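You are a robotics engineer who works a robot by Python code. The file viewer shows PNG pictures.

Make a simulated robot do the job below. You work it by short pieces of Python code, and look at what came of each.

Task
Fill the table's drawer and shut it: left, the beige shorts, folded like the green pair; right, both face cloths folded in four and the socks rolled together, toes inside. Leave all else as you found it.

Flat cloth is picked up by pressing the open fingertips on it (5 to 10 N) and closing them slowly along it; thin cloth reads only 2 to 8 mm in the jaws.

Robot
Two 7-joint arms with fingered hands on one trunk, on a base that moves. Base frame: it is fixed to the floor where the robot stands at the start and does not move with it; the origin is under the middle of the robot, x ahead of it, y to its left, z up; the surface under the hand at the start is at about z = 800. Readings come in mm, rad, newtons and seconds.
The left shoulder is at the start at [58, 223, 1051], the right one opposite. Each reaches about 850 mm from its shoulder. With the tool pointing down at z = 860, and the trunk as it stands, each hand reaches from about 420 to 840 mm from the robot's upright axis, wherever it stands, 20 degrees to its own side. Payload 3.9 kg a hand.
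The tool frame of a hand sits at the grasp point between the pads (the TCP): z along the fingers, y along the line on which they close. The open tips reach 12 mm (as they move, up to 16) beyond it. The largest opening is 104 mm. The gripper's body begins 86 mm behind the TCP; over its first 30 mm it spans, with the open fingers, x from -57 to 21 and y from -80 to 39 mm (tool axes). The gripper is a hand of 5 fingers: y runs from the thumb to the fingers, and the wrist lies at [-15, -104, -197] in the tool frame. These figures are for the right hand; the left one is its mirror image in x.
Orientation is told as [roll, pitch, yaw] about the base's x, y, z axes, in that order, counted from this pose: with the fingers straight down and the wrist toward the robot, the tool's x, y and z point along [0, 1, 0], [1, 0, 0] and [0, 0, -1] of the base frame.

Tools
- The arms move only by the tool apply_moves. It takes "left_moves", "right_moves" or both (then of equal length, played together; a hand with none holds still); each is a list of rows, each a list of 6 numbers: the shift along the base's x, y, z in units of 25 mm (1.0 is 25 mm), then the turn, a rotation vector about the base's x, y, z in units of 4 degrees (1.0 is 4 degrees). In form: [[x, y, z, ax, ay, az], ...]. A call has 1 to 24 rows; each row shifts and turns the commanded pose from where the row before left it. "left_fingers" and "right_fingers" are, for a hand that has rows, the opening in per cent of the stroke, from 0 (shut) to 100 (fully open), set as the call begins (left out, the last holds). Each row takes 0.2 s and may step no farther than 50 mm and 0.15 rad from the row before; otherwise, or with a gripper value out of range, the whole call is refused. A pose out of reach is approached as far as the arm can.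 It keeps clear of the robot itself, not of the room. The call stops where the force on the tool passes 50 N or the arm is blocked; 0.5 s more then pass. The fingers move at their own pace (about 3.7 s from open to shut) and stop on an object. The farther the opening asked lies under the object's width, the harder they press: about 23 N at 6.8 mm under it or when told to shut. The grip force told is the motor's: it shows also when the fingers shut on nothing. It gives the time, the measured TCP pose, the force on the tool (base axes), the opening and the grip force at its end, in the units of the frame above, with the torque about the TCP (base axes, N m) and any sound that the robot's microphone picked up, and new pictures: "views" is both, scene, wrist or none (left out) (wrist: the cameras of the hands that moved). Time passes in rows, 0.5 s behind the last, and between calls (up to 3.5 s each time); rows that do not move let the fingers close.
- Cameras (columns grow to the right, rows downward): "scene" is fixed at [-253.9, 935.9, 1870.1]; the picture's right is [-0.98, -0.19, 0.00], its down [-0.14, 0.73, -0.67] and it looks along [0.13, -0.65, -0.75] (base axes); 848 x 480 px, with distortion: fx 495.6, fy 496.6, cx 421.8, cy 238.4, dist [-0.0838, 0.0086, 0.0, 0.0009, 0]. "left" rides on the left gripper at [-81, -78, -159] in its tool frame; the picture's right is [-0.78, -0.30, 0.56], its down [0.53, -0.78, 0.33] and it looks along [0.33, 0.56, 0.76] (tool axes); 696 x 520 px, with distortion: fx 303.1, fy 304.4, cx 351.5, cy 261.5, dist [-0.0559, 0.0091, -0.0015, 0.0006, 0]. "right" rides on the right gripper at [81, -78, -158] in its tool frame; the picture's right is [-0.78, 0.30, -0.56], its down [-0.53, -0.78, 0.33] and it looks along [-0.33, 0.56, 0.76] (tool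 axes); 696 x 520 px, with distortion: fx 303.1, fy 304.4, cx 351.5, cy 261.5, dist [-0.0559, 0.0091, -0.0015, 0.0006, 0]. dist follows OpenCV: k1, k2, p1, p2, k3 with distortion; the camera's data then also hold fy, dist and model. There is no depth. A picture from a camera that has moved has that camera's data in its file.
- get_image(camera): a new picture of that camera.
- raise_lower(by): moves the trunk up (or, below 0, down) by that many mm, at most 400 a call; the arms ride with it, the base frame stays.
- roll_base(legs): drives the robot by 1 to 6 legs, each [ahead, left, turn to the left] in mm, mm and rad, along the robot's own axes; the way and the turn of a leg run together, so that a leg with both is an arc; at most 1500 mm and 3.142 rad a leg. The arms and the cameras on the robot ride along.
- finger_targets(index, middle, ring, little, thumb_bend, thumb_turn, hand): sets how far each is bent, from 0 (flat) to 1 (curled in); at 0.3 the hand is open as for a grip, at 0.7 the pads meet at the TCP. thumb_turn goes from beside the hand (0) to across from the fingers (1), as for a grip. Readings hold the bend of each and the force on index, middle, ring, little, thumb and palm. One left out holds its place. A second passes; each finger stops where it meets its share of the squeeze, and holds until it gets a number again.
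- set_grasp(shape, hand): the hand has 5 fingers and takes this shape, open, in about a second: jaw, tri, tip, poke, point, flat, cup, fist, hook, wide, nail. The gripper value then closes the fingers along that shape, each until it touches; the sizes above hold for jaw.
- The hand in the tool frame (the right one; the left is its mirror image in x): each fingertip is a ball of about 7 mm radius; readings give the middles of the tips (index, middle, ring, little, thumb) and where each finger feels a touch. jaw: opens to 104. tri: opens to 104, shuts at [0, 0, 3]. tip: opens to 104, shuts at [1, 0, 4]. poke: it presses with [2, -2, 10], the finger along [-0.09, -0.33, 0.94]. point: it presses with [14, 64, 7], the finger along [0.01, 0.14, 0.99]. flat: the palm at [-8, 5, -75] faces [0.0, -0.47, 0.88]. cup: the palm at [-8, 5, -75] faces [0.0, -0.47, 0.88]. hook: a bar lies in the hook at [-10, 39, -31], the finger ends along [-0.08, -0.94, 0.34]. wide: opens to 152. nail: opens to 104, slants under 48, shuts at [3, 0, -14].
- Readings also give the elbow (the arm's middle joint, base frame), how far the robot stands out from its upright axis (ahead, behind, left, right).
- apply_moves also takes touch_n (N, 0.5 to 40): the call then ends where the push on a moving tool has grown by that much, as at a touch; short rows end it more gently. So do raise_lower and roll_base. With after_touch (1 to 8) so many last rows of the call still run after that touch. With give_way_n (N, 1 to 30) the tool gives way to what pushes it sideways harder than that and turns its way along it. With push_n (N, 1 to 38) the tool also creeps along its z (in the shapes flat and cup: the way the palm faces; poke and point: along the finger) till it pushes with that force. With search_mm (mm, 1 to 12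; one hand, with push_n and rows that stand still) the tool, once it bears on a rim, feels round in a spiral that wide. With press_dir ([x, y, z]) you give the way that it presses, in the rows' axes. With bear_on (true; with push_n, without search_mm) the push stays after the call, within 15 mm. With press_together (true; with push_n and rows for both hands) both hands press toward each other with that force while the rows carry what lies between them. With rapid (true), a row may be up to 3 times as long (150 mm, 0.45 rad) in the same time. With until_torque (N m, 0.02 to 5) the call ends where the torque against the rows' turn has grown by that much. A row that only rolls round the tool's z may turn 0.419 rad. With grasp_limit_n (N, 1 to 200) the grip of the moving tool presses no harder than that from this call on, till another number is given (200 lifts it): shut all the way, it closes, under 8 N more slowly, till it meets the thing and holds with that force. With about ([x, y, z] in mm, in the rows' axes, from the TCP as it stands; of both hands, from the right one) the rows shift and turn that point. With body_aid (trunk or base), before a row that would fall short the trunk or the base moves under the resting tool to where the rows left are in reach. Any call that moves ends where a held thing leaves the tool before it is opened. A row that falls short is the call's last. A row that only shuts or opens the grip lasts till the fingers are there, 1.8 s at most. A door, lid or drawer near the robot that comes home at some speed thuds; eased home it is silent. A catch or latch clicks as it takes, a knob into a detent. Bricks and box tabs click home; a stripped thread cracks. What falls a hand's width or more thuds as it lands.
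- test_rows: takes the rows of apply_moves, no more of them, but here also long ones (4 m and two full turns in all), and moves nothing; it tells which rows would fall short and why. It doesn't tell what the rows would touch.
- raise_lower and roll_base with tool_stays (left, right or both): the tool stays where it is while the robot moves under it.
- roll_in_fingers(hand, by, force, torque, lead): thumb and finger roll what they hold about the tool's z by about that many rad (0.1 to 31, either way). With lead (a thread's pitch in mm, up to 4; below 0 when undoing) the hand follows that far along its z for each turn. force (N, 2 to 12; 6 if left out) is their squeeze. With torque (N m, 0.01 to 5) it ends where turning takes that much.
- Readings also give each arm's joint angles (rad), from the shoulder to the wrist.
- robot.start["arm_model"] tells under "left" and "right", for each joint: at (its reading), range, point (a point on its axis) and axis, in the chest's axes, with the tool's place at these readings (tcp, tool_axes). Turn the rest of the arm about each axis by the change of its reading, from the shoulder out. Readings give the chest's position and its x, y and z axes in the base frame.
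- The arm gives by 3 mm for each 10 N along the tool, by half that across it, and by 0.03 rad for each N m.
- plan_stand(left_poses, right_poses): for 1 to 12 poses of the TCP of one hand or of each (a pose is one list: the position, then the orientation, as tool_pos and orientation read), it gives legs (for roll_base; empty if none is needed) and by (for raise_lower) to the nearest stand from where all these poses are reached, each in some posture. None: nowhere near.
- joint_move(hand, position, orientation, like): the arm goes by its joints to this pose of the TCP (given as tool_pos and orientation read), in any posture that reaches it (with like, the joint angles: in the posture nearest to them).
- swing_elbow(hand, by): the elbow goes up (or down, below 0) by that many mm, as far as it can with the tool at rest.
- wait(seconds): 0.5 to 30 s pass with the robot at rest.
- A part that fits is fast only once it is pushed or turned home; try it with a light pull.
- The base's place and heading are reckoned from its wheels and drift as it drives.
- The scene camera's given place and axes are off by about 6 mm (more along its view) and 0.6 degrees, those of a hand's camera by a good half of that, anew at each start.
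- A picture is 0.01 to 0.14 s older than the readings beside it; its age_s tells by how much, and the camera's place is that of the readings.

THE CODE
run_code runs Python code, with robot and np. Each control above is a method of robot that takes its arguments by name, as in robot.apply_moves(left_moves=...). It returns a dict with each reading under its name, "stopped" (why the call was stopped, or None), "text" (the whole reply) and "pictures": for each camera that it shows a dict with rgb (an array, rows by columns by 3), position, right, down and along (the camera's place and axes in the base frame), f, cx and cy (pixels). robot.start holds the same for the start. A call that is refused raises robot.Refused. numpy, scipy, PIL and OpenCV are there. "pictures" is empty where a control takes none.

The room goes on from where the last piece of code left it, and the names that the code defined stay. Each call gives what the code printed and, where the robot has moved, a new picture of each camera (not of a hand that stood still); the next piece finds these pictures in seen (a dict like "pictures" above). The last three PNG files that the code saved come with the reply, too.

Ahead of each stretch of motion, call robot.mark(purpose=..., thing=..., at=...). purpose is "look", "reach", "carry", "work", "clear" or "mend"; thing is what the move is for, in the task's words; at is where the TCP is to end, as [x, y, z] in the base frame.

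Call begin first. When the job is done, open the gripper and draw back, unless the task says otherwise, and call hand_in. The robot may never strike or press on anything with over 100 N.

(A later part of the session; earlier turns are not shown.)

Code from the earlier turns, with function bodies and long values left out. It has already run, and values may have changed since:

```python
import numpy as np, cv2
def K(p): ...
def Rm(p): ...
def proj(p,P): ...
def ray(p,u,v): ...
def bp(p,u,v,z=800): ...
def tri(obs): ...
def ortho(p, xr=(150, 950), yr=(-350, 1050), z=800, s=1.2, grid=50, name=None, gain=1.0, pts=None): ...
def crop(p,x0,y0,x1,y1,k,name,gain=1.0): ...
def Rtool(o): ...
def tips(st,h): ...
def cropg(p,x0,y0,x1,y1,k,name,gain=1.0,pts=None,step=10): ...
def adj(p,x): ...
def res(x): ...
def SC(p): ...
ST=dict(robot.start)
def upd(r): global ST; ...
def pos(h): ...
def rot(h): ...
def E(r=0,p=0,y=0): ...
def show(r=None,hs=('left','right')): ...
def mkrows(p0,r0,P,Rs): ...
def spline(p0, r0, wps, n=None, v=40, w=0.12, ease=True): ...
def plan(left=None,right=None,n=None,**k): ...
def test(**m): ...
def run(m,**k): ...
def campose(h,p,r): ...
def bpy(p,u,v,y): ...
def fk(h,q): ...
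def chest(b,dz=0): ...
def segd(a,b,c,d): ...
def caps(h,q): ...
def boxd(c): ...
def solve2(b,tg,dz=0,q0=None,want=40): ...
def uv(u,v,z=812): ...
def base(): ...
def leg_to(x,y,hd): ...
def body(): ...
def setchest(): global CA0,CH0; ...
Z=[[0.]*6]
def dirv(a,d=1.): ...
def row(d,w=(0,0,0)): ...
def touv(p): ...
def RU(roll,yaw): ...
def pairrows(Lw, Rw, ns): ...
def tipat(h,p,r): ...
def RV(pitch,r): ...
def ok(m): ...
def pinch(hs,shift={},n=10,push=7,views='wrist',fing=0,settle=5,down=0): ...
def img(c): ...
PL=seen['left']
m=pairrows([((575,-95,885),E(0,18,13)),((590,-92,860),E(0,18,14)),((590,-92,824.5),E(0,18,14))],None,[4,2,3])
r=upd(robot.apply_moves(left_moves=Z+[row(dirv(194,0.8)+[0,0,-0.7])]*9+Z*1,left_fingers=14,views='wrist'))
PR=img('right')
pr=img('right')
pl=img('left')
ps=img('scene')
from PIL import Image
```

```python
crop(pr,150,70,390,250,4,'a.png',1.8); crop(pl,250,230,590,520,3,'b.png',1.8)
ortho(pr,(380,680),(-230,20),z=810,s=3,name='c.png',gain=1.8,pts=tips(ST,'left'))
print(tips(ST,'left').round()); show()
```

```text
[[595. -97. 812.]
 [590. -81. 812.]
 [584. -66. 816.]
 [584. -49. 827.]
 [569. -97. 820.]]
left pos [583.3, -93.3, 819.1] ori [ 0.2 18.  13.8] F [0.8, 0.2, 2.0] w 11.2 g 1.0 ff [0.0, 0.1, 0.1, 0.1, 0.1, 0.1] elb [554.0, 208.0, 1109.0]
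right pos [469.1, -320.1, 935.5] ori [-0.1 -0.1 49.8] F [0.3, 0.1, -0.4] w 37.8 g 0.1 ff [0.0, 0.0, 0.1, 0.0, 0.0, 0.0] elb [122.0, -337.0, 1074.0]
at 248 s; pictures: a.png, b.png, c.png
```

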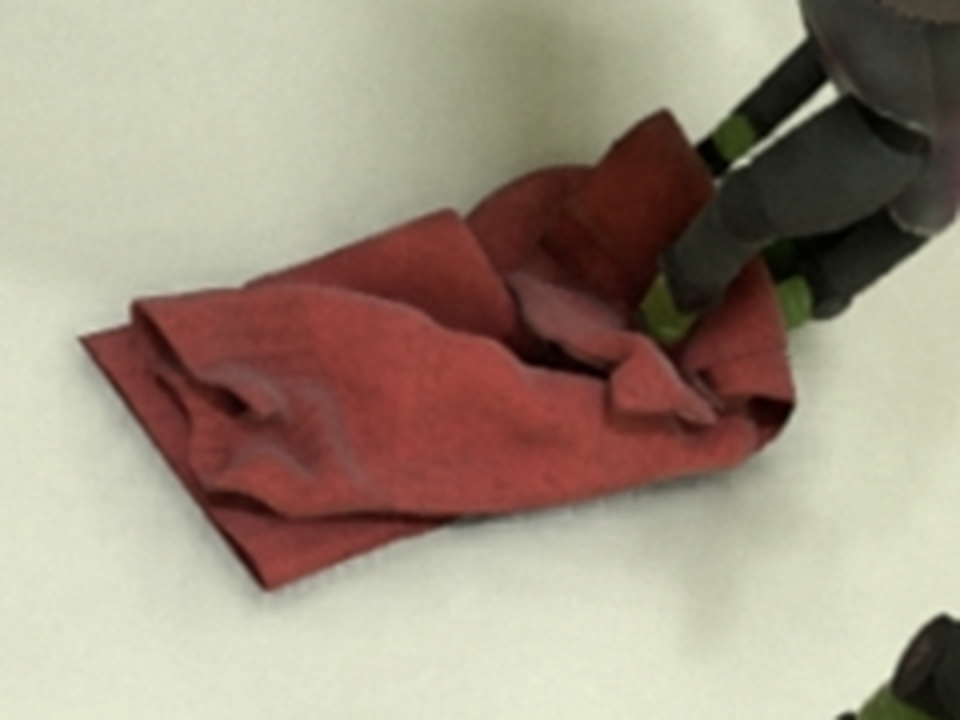

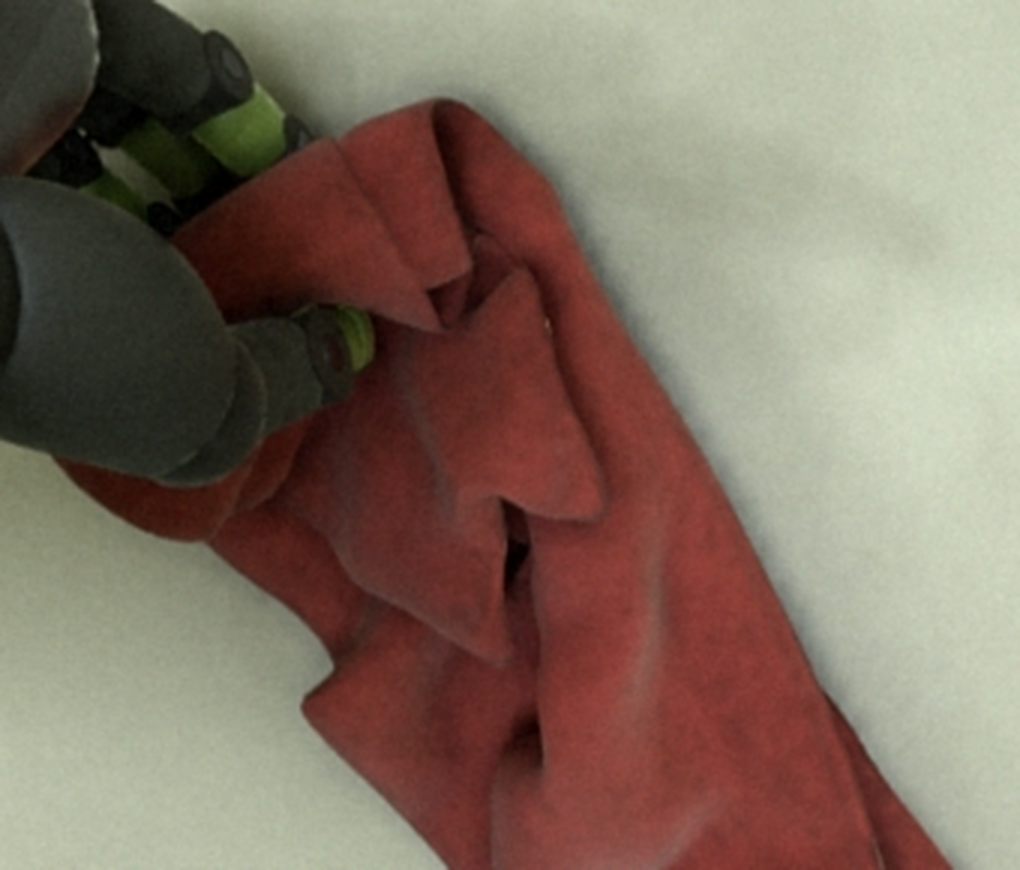

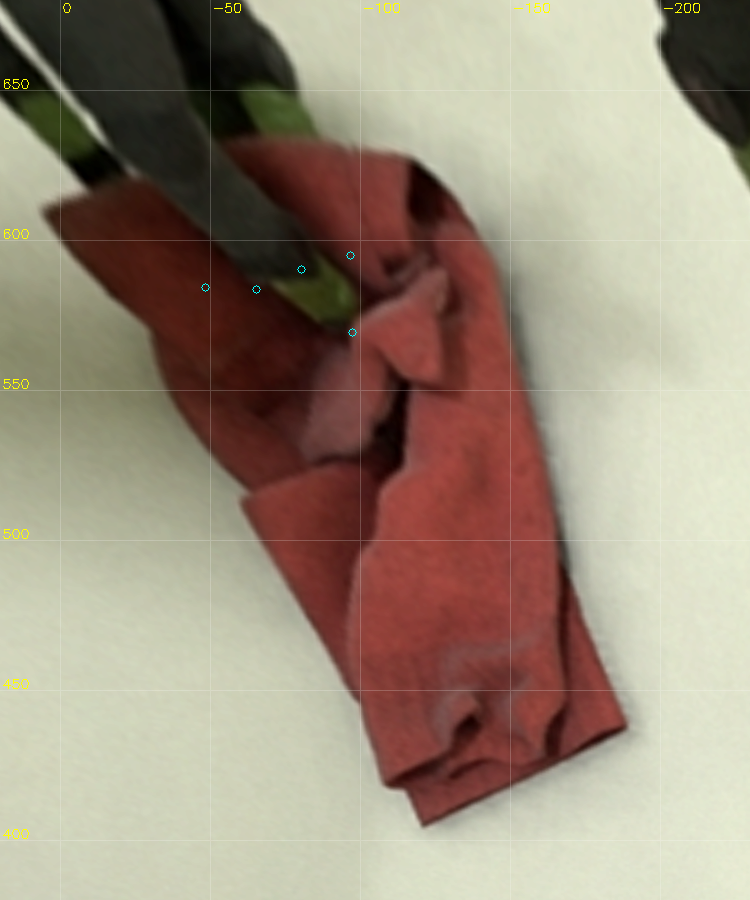

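```python
p0=pos('left')
p1=p0+dirv(17,-28)+[0,0,48]
m=plan(left=[(p0+dirv(17,-6)+[0,0,26],E(0,2,15)),(p1,E(0,-25,16))],n=9)
print(robot.test_rows(**m)['text'][:300])
robot.mark(purpose='work',thing='socks',at=[float(x) for x in p1])
r=run(m,views='wrist');show(r,['left'])
pr=img('right');pl=img('left')
crop(pr,130,30,390,250,4,'a.png',1.8); Image.fromarray(np.clip(pl['rgb']*1.8,0,255).astype('uint8')).save('b.png')
```

```text
every row is in reach
left fingertips at the last pose, as now bent (base frame): [[569.0, -105.0, 868.0], [565.0, -88.0, 869.0], [554.0, -74.0, 869.0], [546.0, -60.0, 881.0], [545.0, -106.0, 858.0]]
left pos [555.4, -101.8, 866.7] ori [  0.  -25.2  16.1] F [0.1, 0.2, 0.2] w 9.9 g 0.0 ff [0.0, 0.0, 0.0, 0.0, 0.0, 0.0] elb [504.0, 109.0, 1132.0]
at 251 s; pictures: scene, left, a.png, b.png
```

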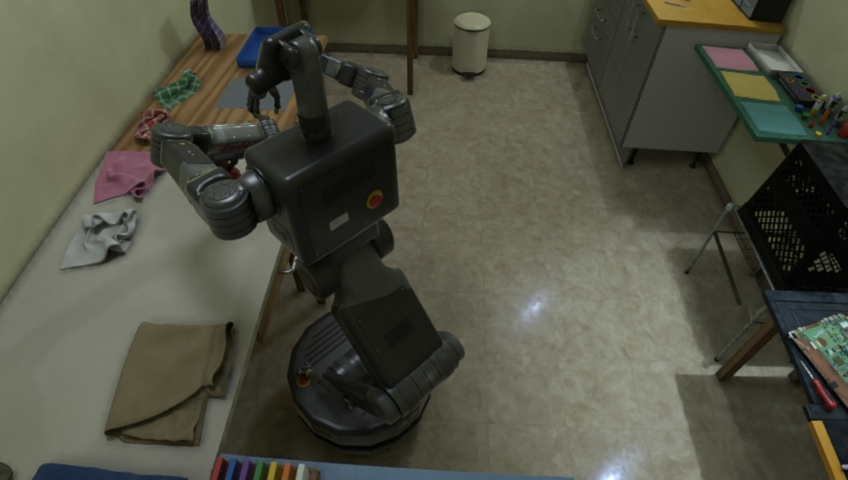

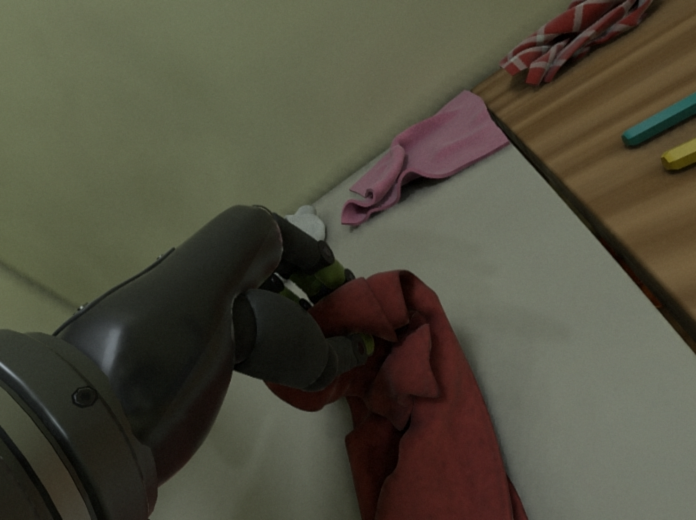

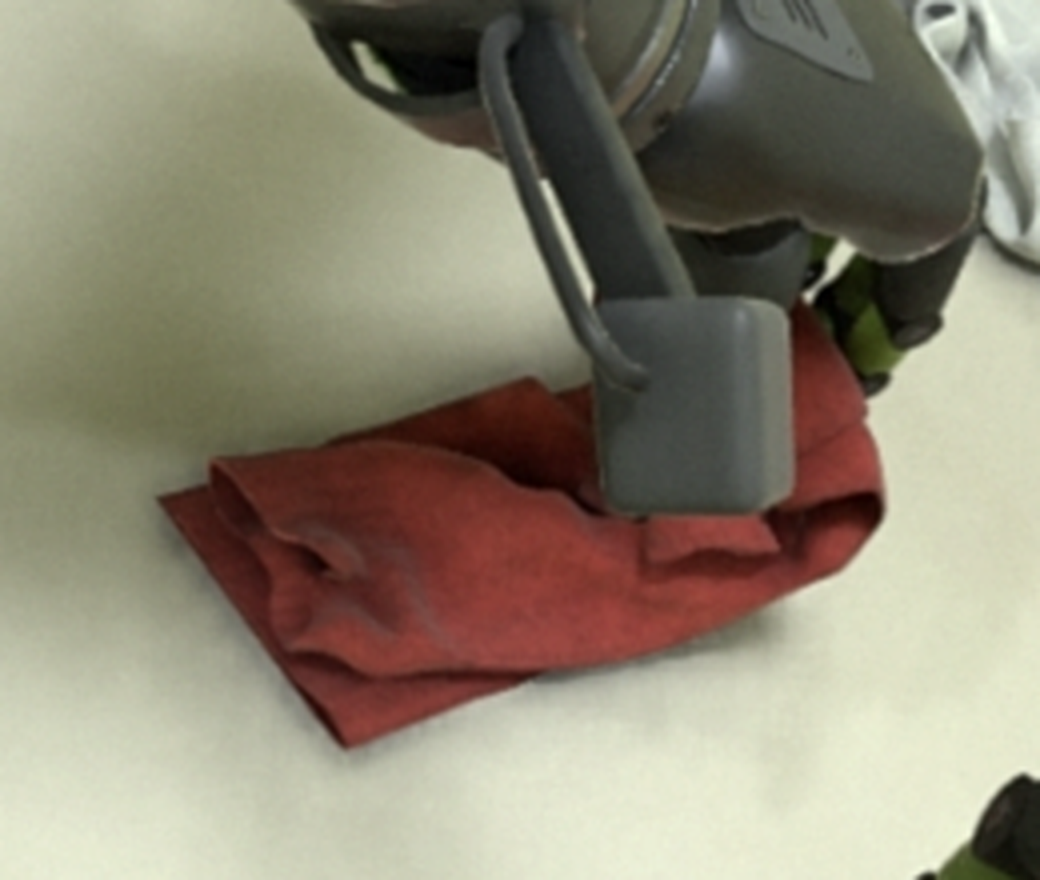

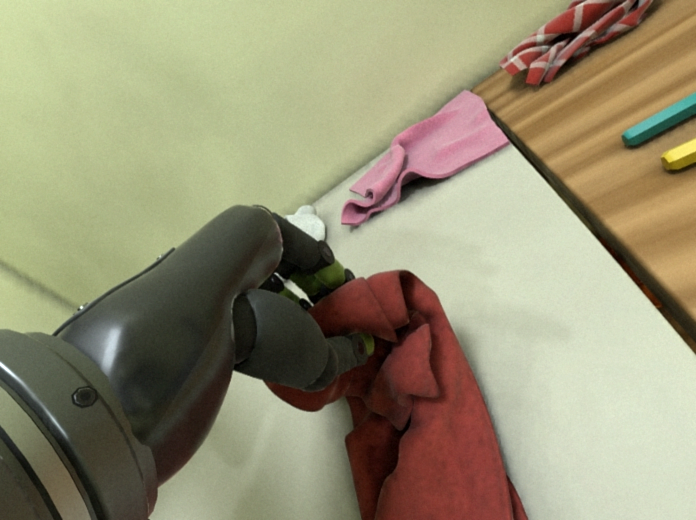

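```python
crop(pl,250,230,590,520,3,'b.png',2.3)
X,e=tri([(pl,438,398),(pr,130+648/4,30+562/4)]);print(X,e)
X,e=tri([(pl,428,324),(pr,130+778/4,30+550/4)]);print(X,e)
```

```text
[ 507.89682288 -153.6025191   850.90239012] [3.5958696190488855, 3.595869619048889]
[ 573.61403452 -127.91769756  822.64867987] [2.3452588962679237, 2.345258896267601]
at 251 s; pictures: b.png
```

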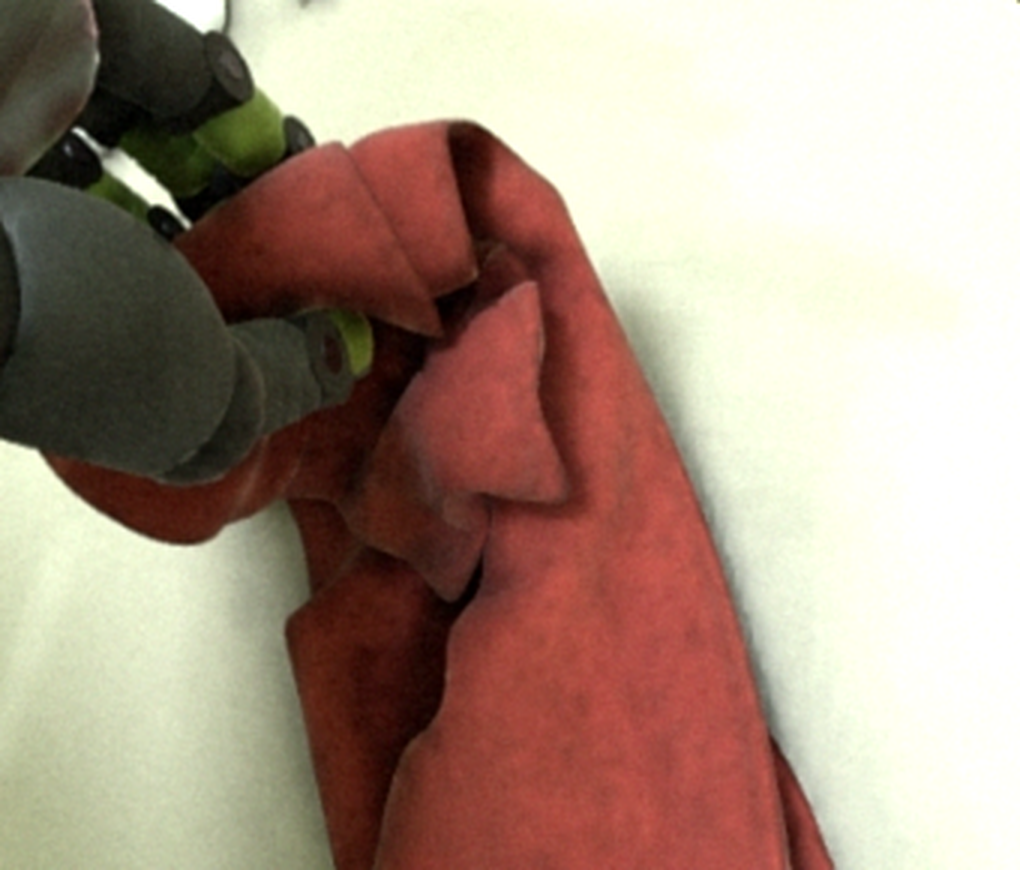

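```python
p1=pos('left')
p2=p1+dirv(17,-42)+[0,0,-4]
m=plan(left=[(p2,E(0,-48,17))],n=6)
print(robot.test_rows(**m)['text'][:300])
robot.mark(purpose='work',thing='socks',at=[float(x) for x in p2])
r=run(m,views='wrist');show(r,['left'])
pr=img('right');pl=img('left')
crop(pr,130,30,390,250,4,'a.png',1.8); crop(pl,250,230,590,520,3,'b.png',2.3)
```

```text
every row is in reach
left fingertips at the last pose, as now bent (base frame): [[528.0, -117.0, 869.0], [523.0, -100.0, 869.0], [513.0, -87.0, 867.0], [500.0, -74.0, 877.0], [509.0, -116.0, 850.0]]
left pos [518.7, -113.1, 862.5] ori [ -0.5 -47.   17. ] F [0.2, 0.1, 0.1] w 9.9 g 0.6 ff [0.0, 0.0, 0.0, 0.1, 0.0, 0.0] elb [405.0, 24.0, 1144.0]
at 253 s; pictures: scene, left, a.png, b.png
```

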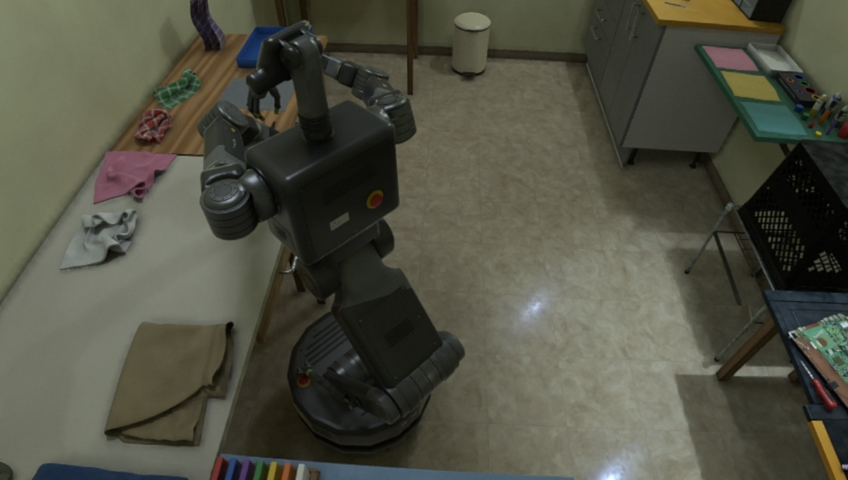

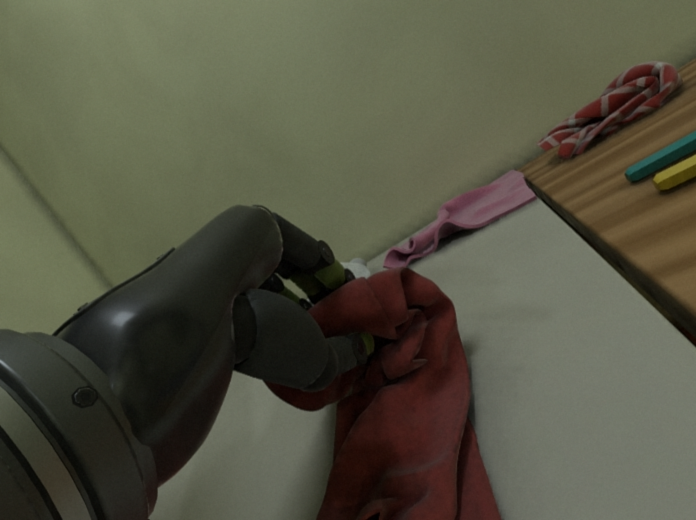

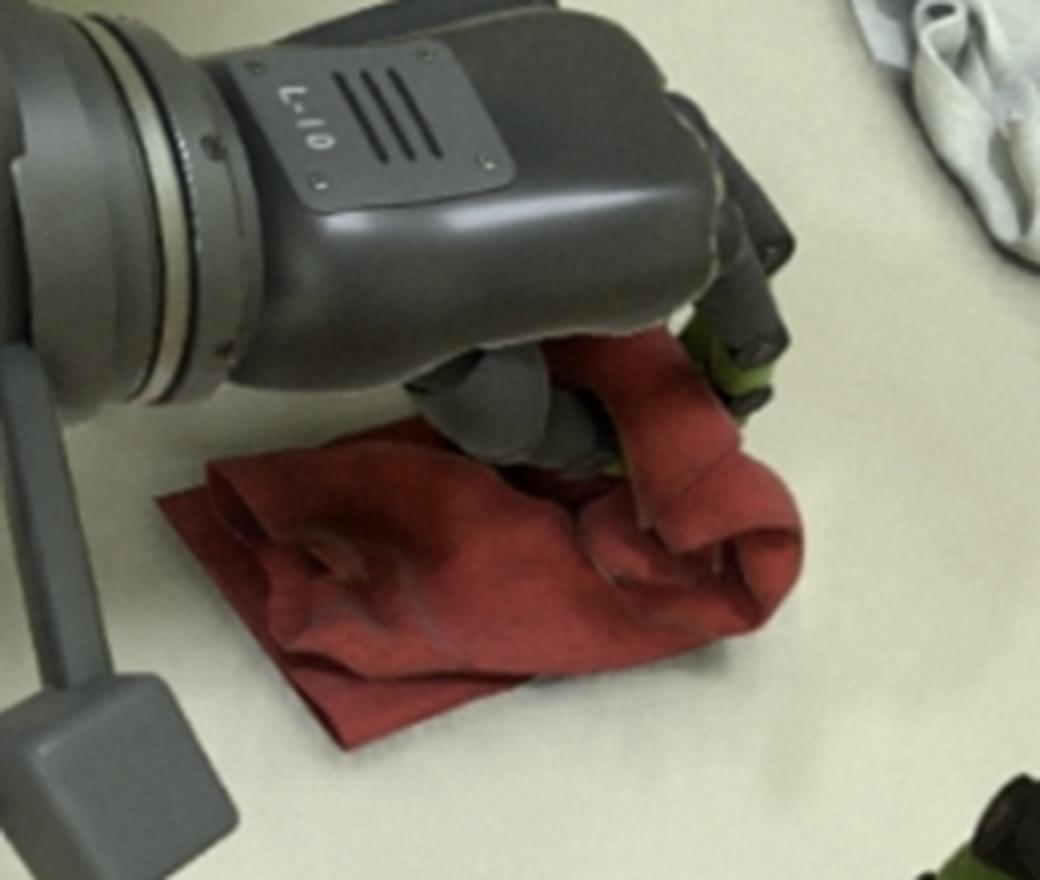

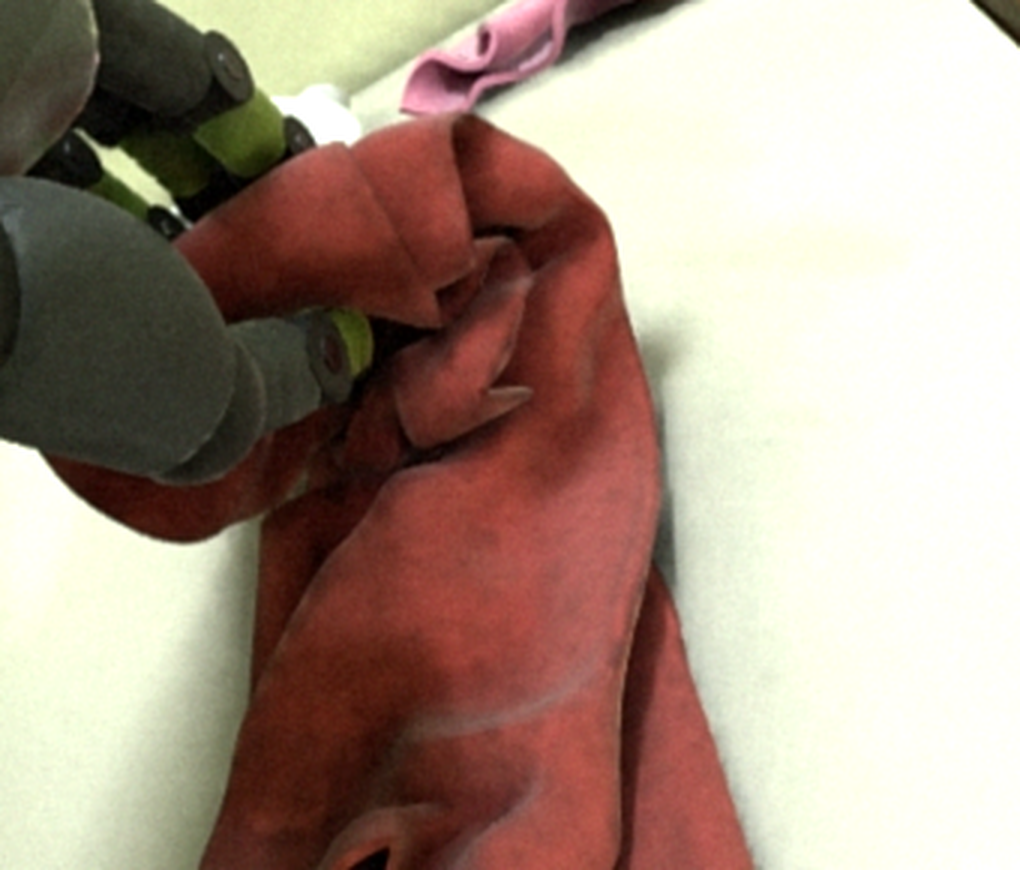

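```python
def tcp_for(h,ptip,R,w,which='f'):
    # TCP so that the finger pads' middle (f) or the thumb tip (t) is at ptip for opening w (mm)
    v=np.array([0,w/2+7,3.5]) if which=='f' else np.array([0,-w/2-8,2])
    return np.array(ptip,float)-Rtool(R.as_euler('xyz'))@v
p=pos('left')
pa=p+dirv(17,-3)+[0,0,-21]
robot.mark(purpose='work',thing='socks',at=[float(x) for x in pa])
r=run(plan(left=[(pa,E(0,-47,17))],n=4));show(r,['left']);T=tips(ST,'left');print(T.round())
pr=img('right');crop(pr,130,30,390,250,4,'a.png',1.8)
f0=pos('left')+Rtool(ST['left_orientation'])@np.array([0,5+7,3.5]);print(f0)
W=[];ws=[]
for k,(ds,z,pit,w) in enumerate([(0,f0[2]+3,-33,25),(-2,f0[2]+2,-20,42),(-7,f0[2]-1,-6,58),(-24,836,10,62)]):
    R=E(0,pit,17);q=f0+dirv(17,ds);q[2]=z
    c=tcp_for('left',q,R,w);W.append((c,R));print(c.round(),(c+Rtool(R.as_euler('xyz'))@np.array([0,-w/2-8,2])).round())
m=pairrows(W,None,[3,3,3,4]);print(robot.test_rows(**m)['text'][:200])
```

```text
left pos [517.1, -113.6, 841.6] ori [  0.3 -46.9  16.4] F [0.2, -0.3, 0.6] w 9.8 g 0.5 ff [0.0, 0.0, 0.0, 0.1, 0.0, 0.0] elb [400.0, 23.0, 1125.0]
[[ 529. -117.  848.]
 [ 525. -100.  847.]
 [ 515.  -86.  846.]
 [ 502.  -73.  856.]
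 [ 509. -116.  828.]]
[ 527.41032989 -110.54988542  847.97525675]
[ 510. -116.  843.] [ 495. -121.  830.]
[ 499. -119.  844.] [ 474. -127.  832.]
[ 486. -123.  847.] [ 451. -134.  841.]
[ 469. -128.  846.] [ 432. -140.  851.]
every row is in reach
left fingertips at the last pose, as now bent (base frame): [[479.0, -132.0, 841.0], [475.0, -115.0, 841.0], [465.0, -102.0, 845.0], [464.0, -85.0, 857.0], [453.0, -134.0, 846.0]
at 254 s; pictures: scene, left, a.png
```

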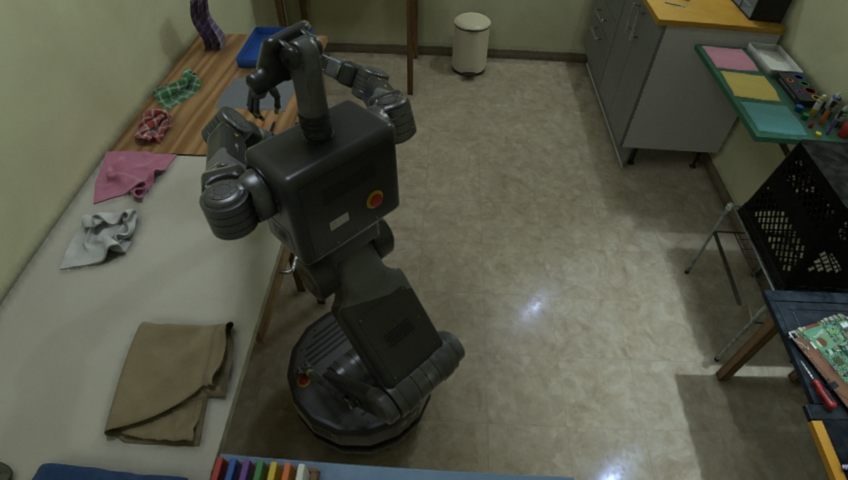

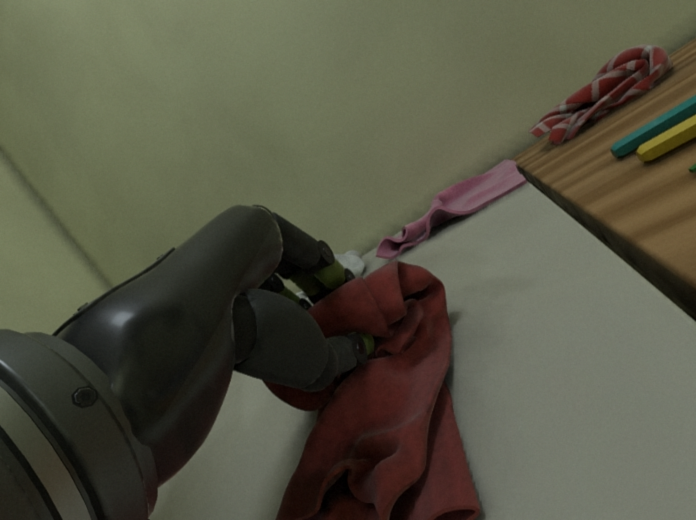

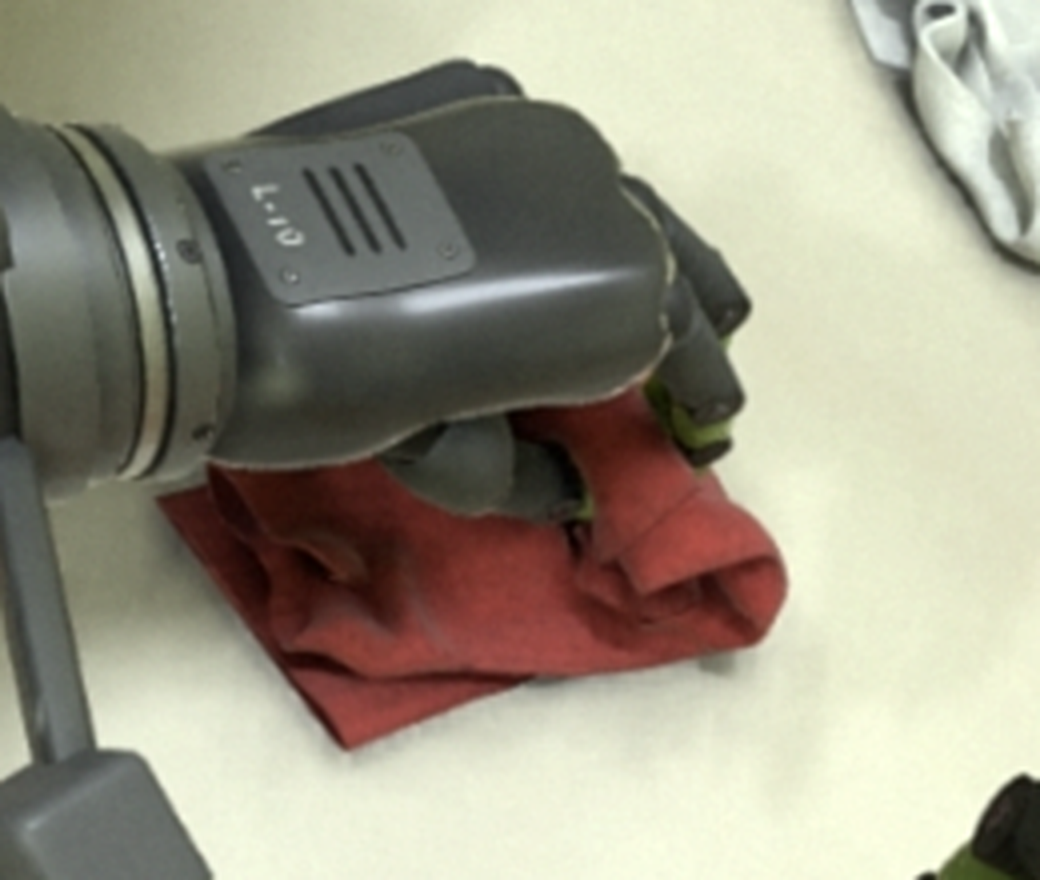

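```python
robot.mark(purpose='work',thing='socks',at=[float(x) for x in W[-1][0]])
r=run(m,left_fingers=60,views='wrist');show(r,['left']);print(tips(ST,'left').round())
pr=img('right');pl=img('left')
crop(pr,130,30,390,250,4,'a.png',1.8); crop(pl,250,170,590,460,3,'b.png',2.3)
```

```text
left pos [467.7, -128.9, 845.6] ori [ 0.4  9.8 17.3] F [0.3, 0.1, 0.5] w 61.9 g 0.0 ff [0.0, 0.1, 0.0, 0.1, 0.1, 0.1] elb [520.0, 138.0, 1109.0]
[[ 505. -123.  835.]
 [ 499. -108.  835.]
 [ 496.  -91.  838.]
 [ 496.  -76.  852.]
 [ 431. -141.  848.]]
at 257 s; pictures: scene, left, a.png, b.png
```

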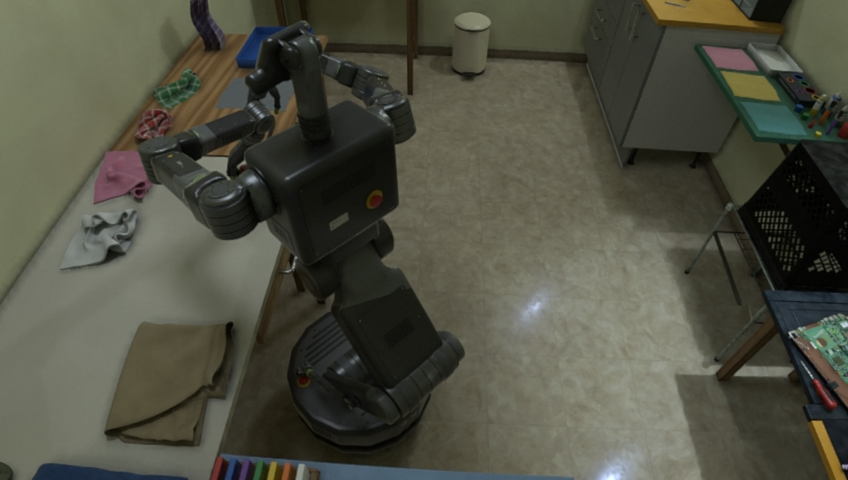

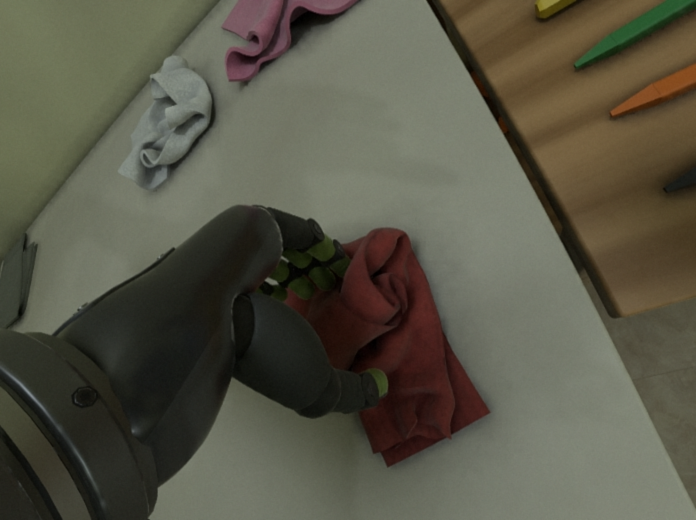

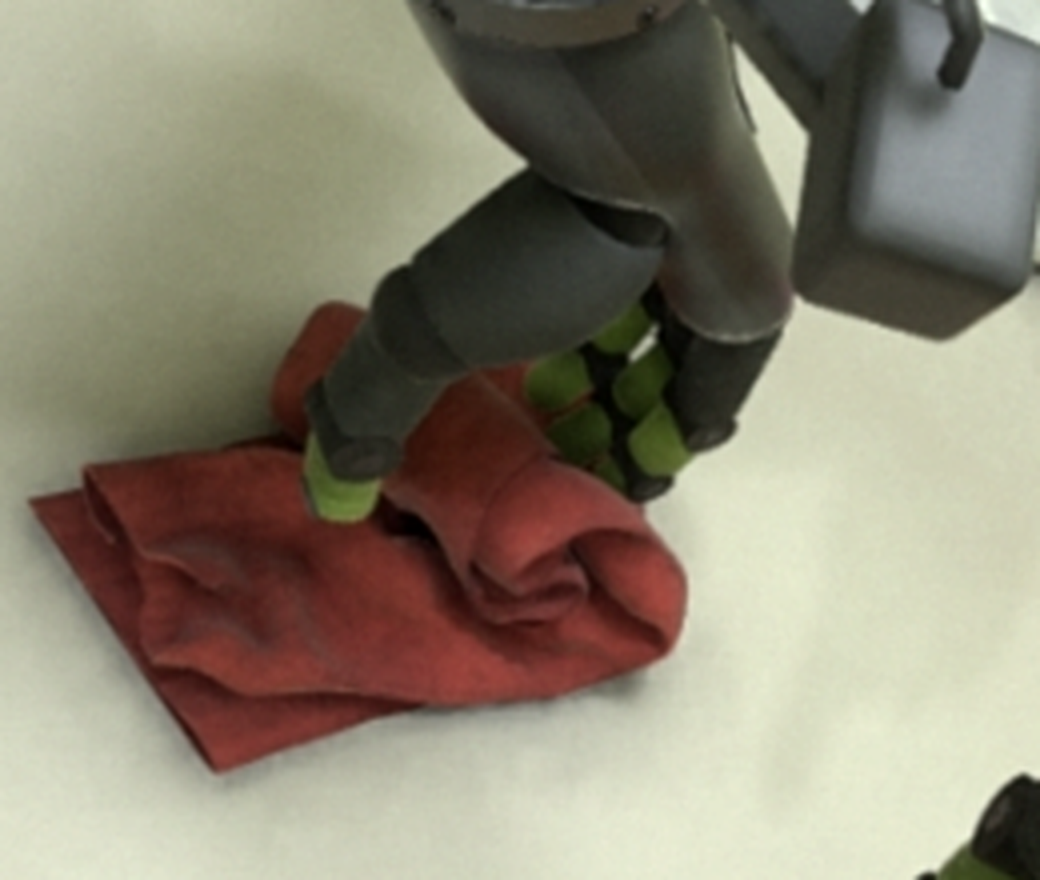

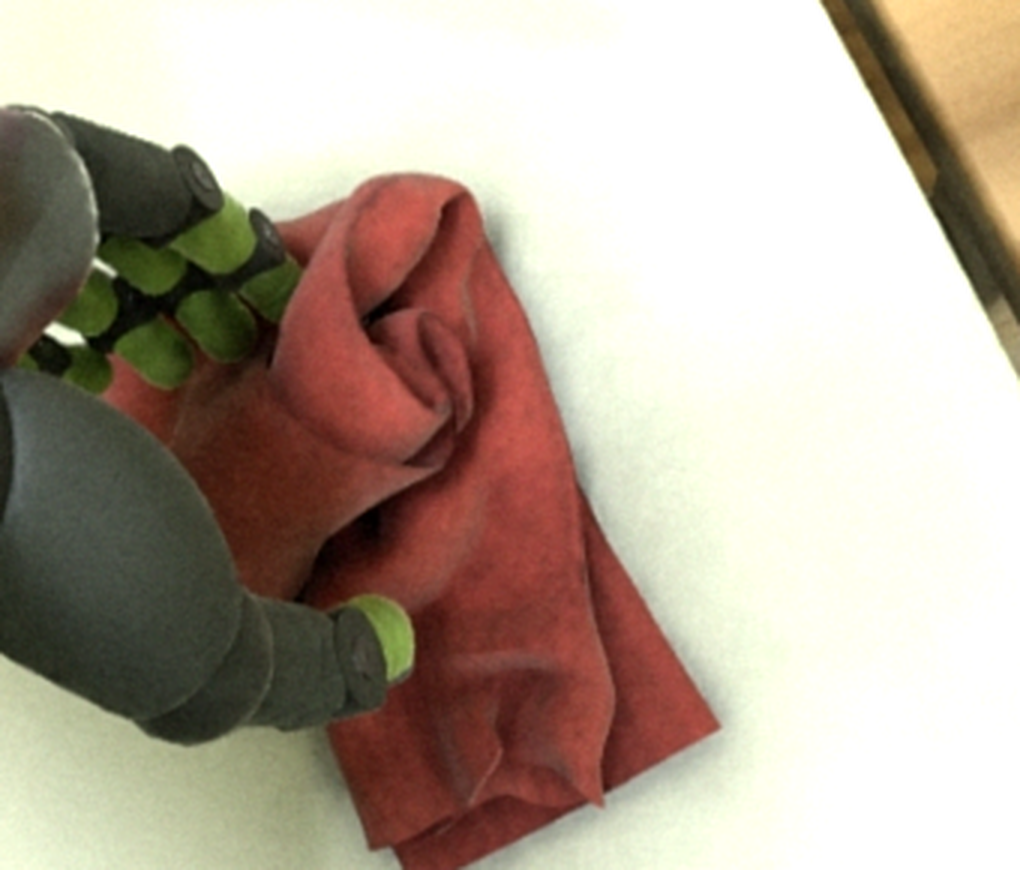

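```python
A=lambda u,v:(pr,130+u/4,30+v/4); B=lambda u,v:(pl,250+u/3,170+v/3)
for nm,a,b in [('cuff R lower',(220,770),(719,727)),('cuff L lower',(30,498),(413,885)),('cuff L upper',(85,468),(370,847)),('flap R tip',(478,612),(440,468)),('loop back R',(670,650),(478,240))]:
    X,e=tri([A(*a),B(*b)]);print(nm,X.round(),np.round(e,1))
ortho(pl,(370,620),(-220,-20),z=825,s=4,name='a.png',gain=2,pts=tips(ST,'left'))
ortho(pr,(370,620),(-220,-20),z=825,s=4,name='b.png',gain=2,pts=tips(ST,'left'))
```

```text
cuff R lower [ 405. -195.  818.] [3.7 3.7]
cuff L lower [ 376. -126.  816.] [3.4 3.4]
cuff L upper [ 386. -123.  826.] [3.9 3.9]
flap R tip [ 462. -162.  843.] [7.4 7.4]
loop back R [ 501. -181.  858.] [6.9 6.9]
at 257 s; pictures: a.png, b.png
```

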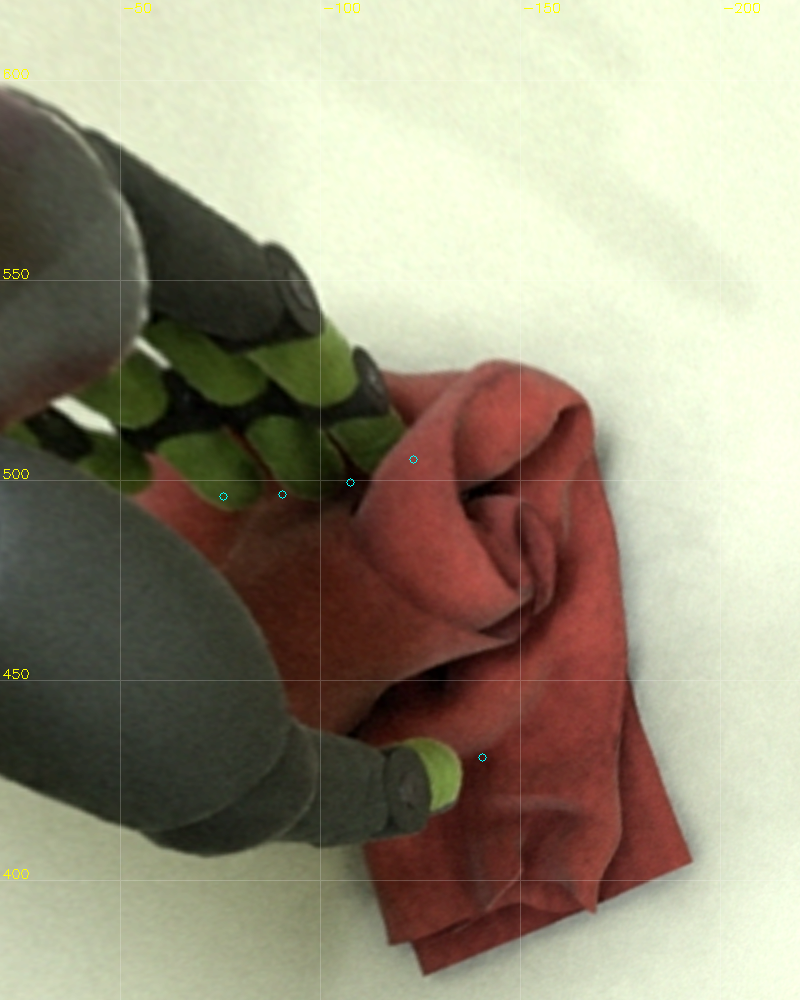

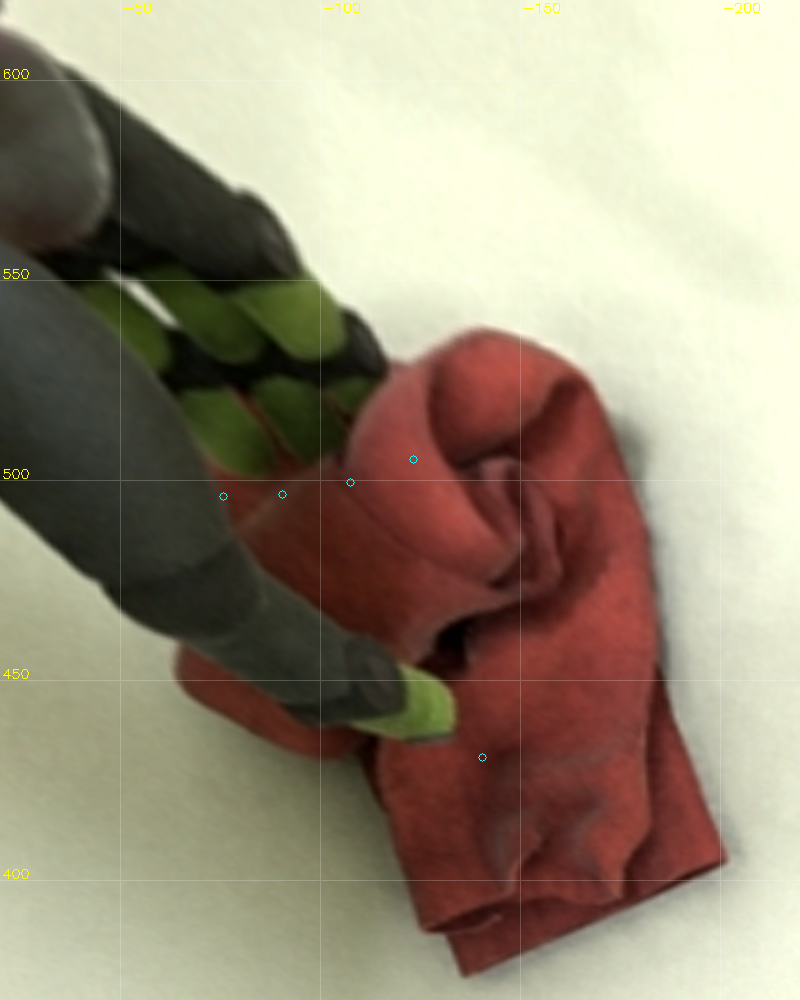

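```python
f0=pos('left')+Rtool(ST['left_orientation'])@np.array([0,31+7,3.5]);print(f0)
def fq(ds,z,lat=0): 
    q=f0+dirv(17,ds)+dirv(107,lat);q[2]=z;return q
W=[(tcp_for('left',fq(6,862),E(0,14,17),62),E(0,14,17)),(tcp_for('left',fq(44,860),E(0,22,17),62),E(0,22,17)),(tcp_for('left',fq(54,811.5),E(0,26,17),62),E(0,26,17))]
m=pairrows(W,None,[3,3,5]);print(robot.test_rows(**m)['text'][:400])
robot.mark(purpose='reach',thing='socks',at=[float(x) for x in W[-1][0]])
r=run(m,views='wrist');show(r,['left']);print(tips(ST,'left').round())
pr=img('right');pl=img('left')
crop(pr,130,30,390,250,4,'a.png',1.8); crop(pl,250,230,590,520,3,'b.png',2.3)
```

```text
[ 502.87520394 -117.91624322  835.68475341]
every row is in reach
left fingertips at the last pose, as now bent (base frame): [[556.0, -108.0, 812.0], [551.0, -92.0, 812.0], [548.0, -75.0, 815.0], [551.0, -60.0, 825.0], [488.0, -123.0, 847.0]]
left pos [523.4, -112.0, 832.8] ori [ 0.2 26.2 17. ] F [0.1, 0.0, 0.2] w 61.9 g 0.2 ff [0.0, 0.0, 0.0, 0.1, 0.0, 0.0] elb [548.0, 201.0, 1093.0]
[[ 556. -108.  812.]
 [ 551.  -92.  813.]
 [ 549.  -75.  815.]
 [ 552.  -59.  827.]
 [ 489. -123.  846.]]
at 260 s; pictures: scene, left, a.png, b.png
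```

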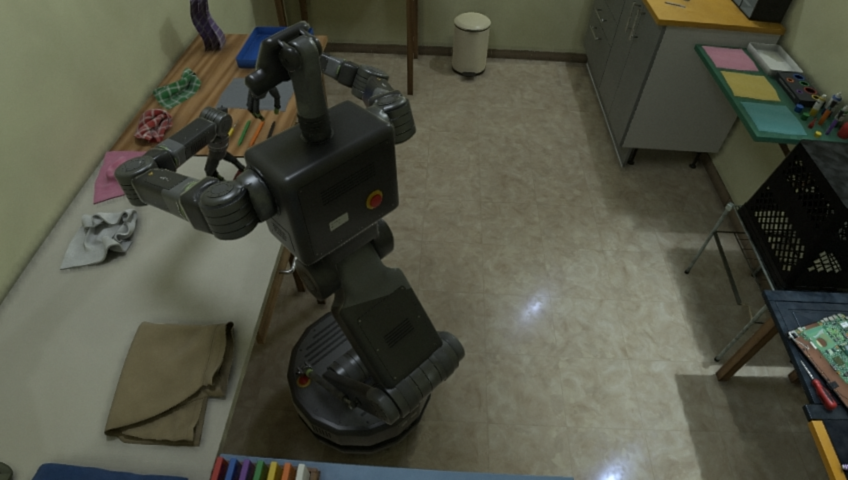

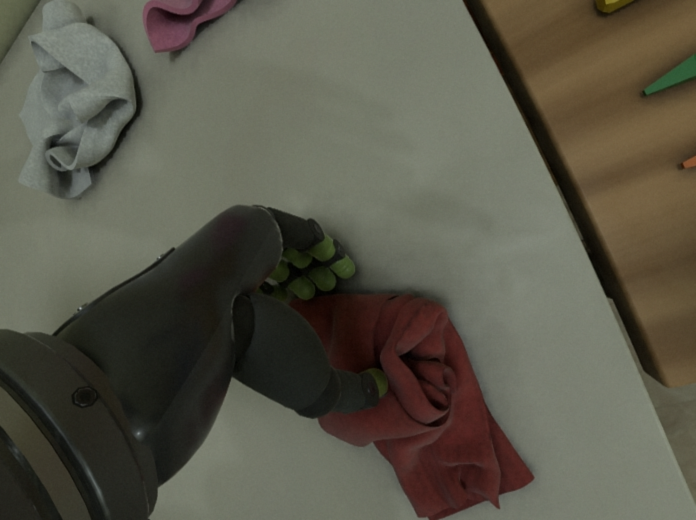

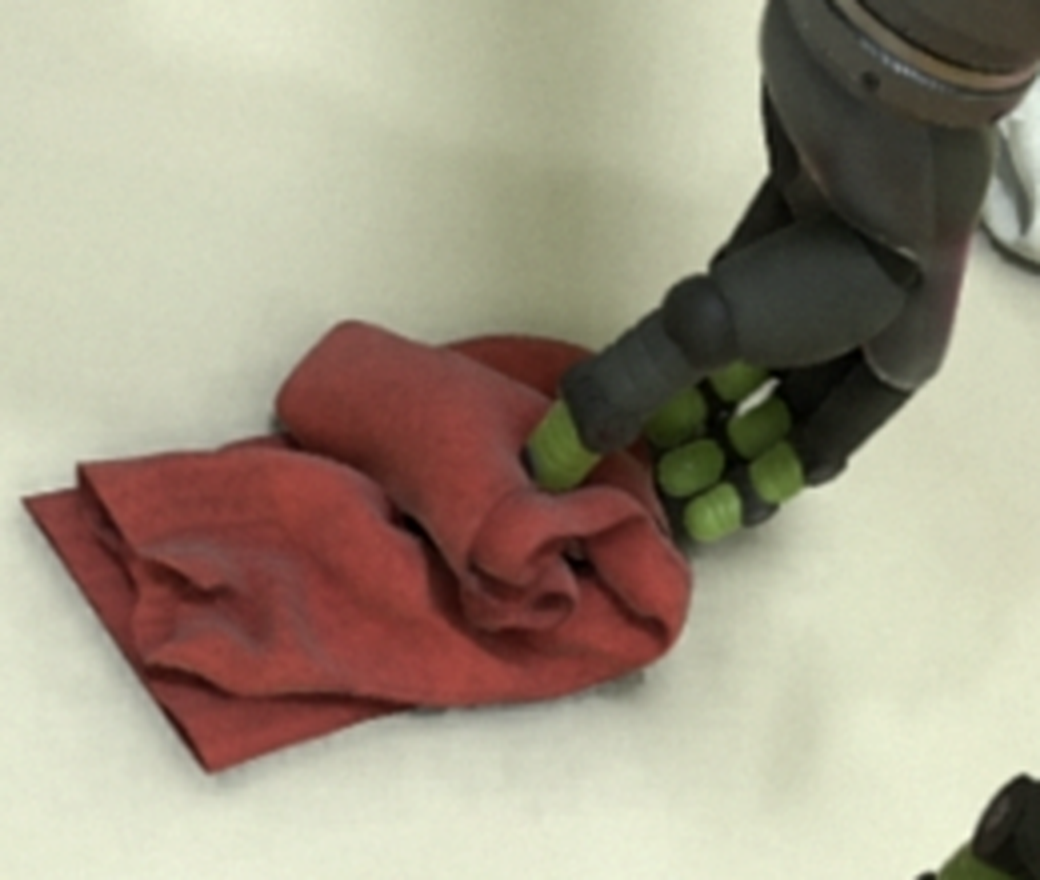

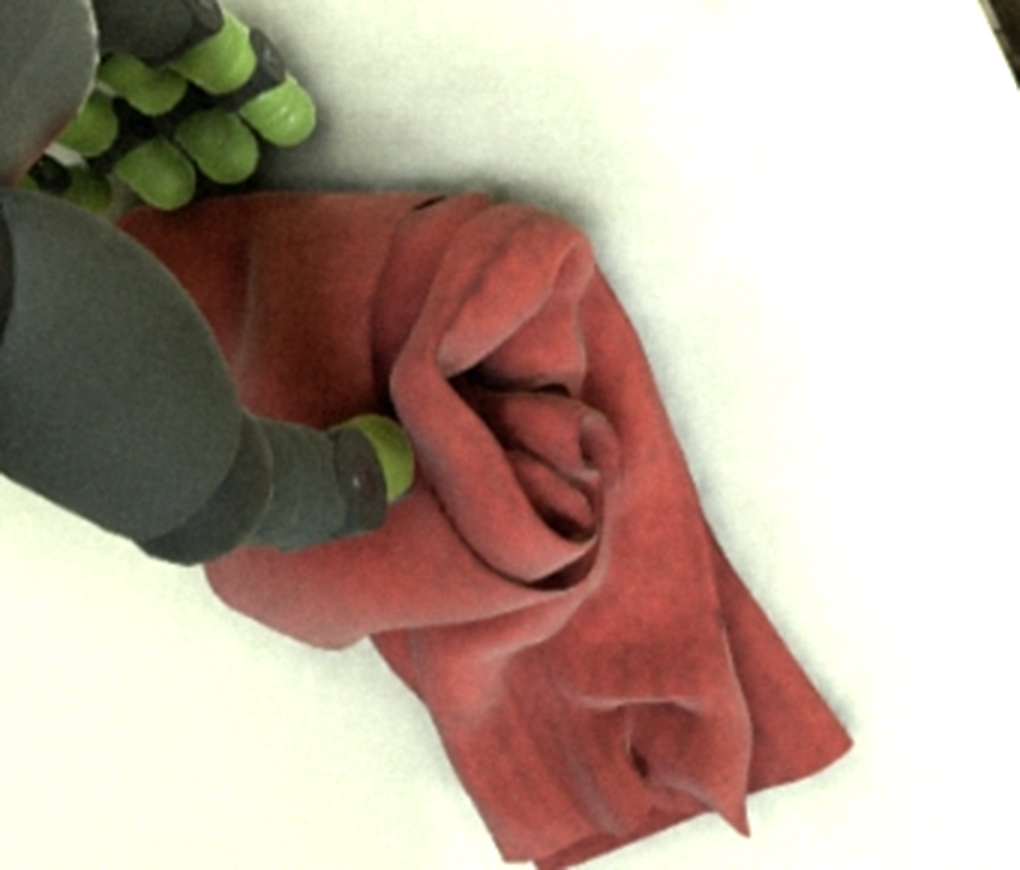

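```python
t0=tips(ST,'left')[4];R=E(0,24,17)
q=t0+dirv(17,-12);q[2]=811+ (20+15)*np.sin(np.radians(24))+1.4
c=tcp_for('left',q,R,20,'t');print(c)
robot.mark(purpose='work',thing='socks',at=[float(x) for x in c])
p=pos('left')
mid=p+(c-p)*0.3+dirv(17,-4)
m=pairrows([(mid,E(0,25.5,17)),(c,R),(c,R)],None,[2,6,2])
r=run(m,left_fingers=19,views='wrist');show(r,['left']);print(tips(ST,'left').round())
pr=img('right');pl=img('left')
crop(pr,130,30,390,250,4,'a.png',1.8); crop(pl,250,200,590,490,3,'b.png',2.3)
```

```text
[ 493.6407094  -121.19819538  821.14161385]
left pos [492.9, -121.0, 821.2] ori [-0.1 23.9 17. ] F [0.7, -0.2, 1.6] w 12.3 g 0.3 ff [0.0, 0.0, 0.1, 0.0, 0.0, 0.1] elb [540.0, 184.0, 1084.0]
[[ 503. -124.  813.]
 [ 498. -107.  812.]
 [ 491.  -93.  819.]
 [ 492.  -77.  829.]
 [ 478. -125.  824.]]
at 264 s; pictures: scene, left, a.png, b.png
```

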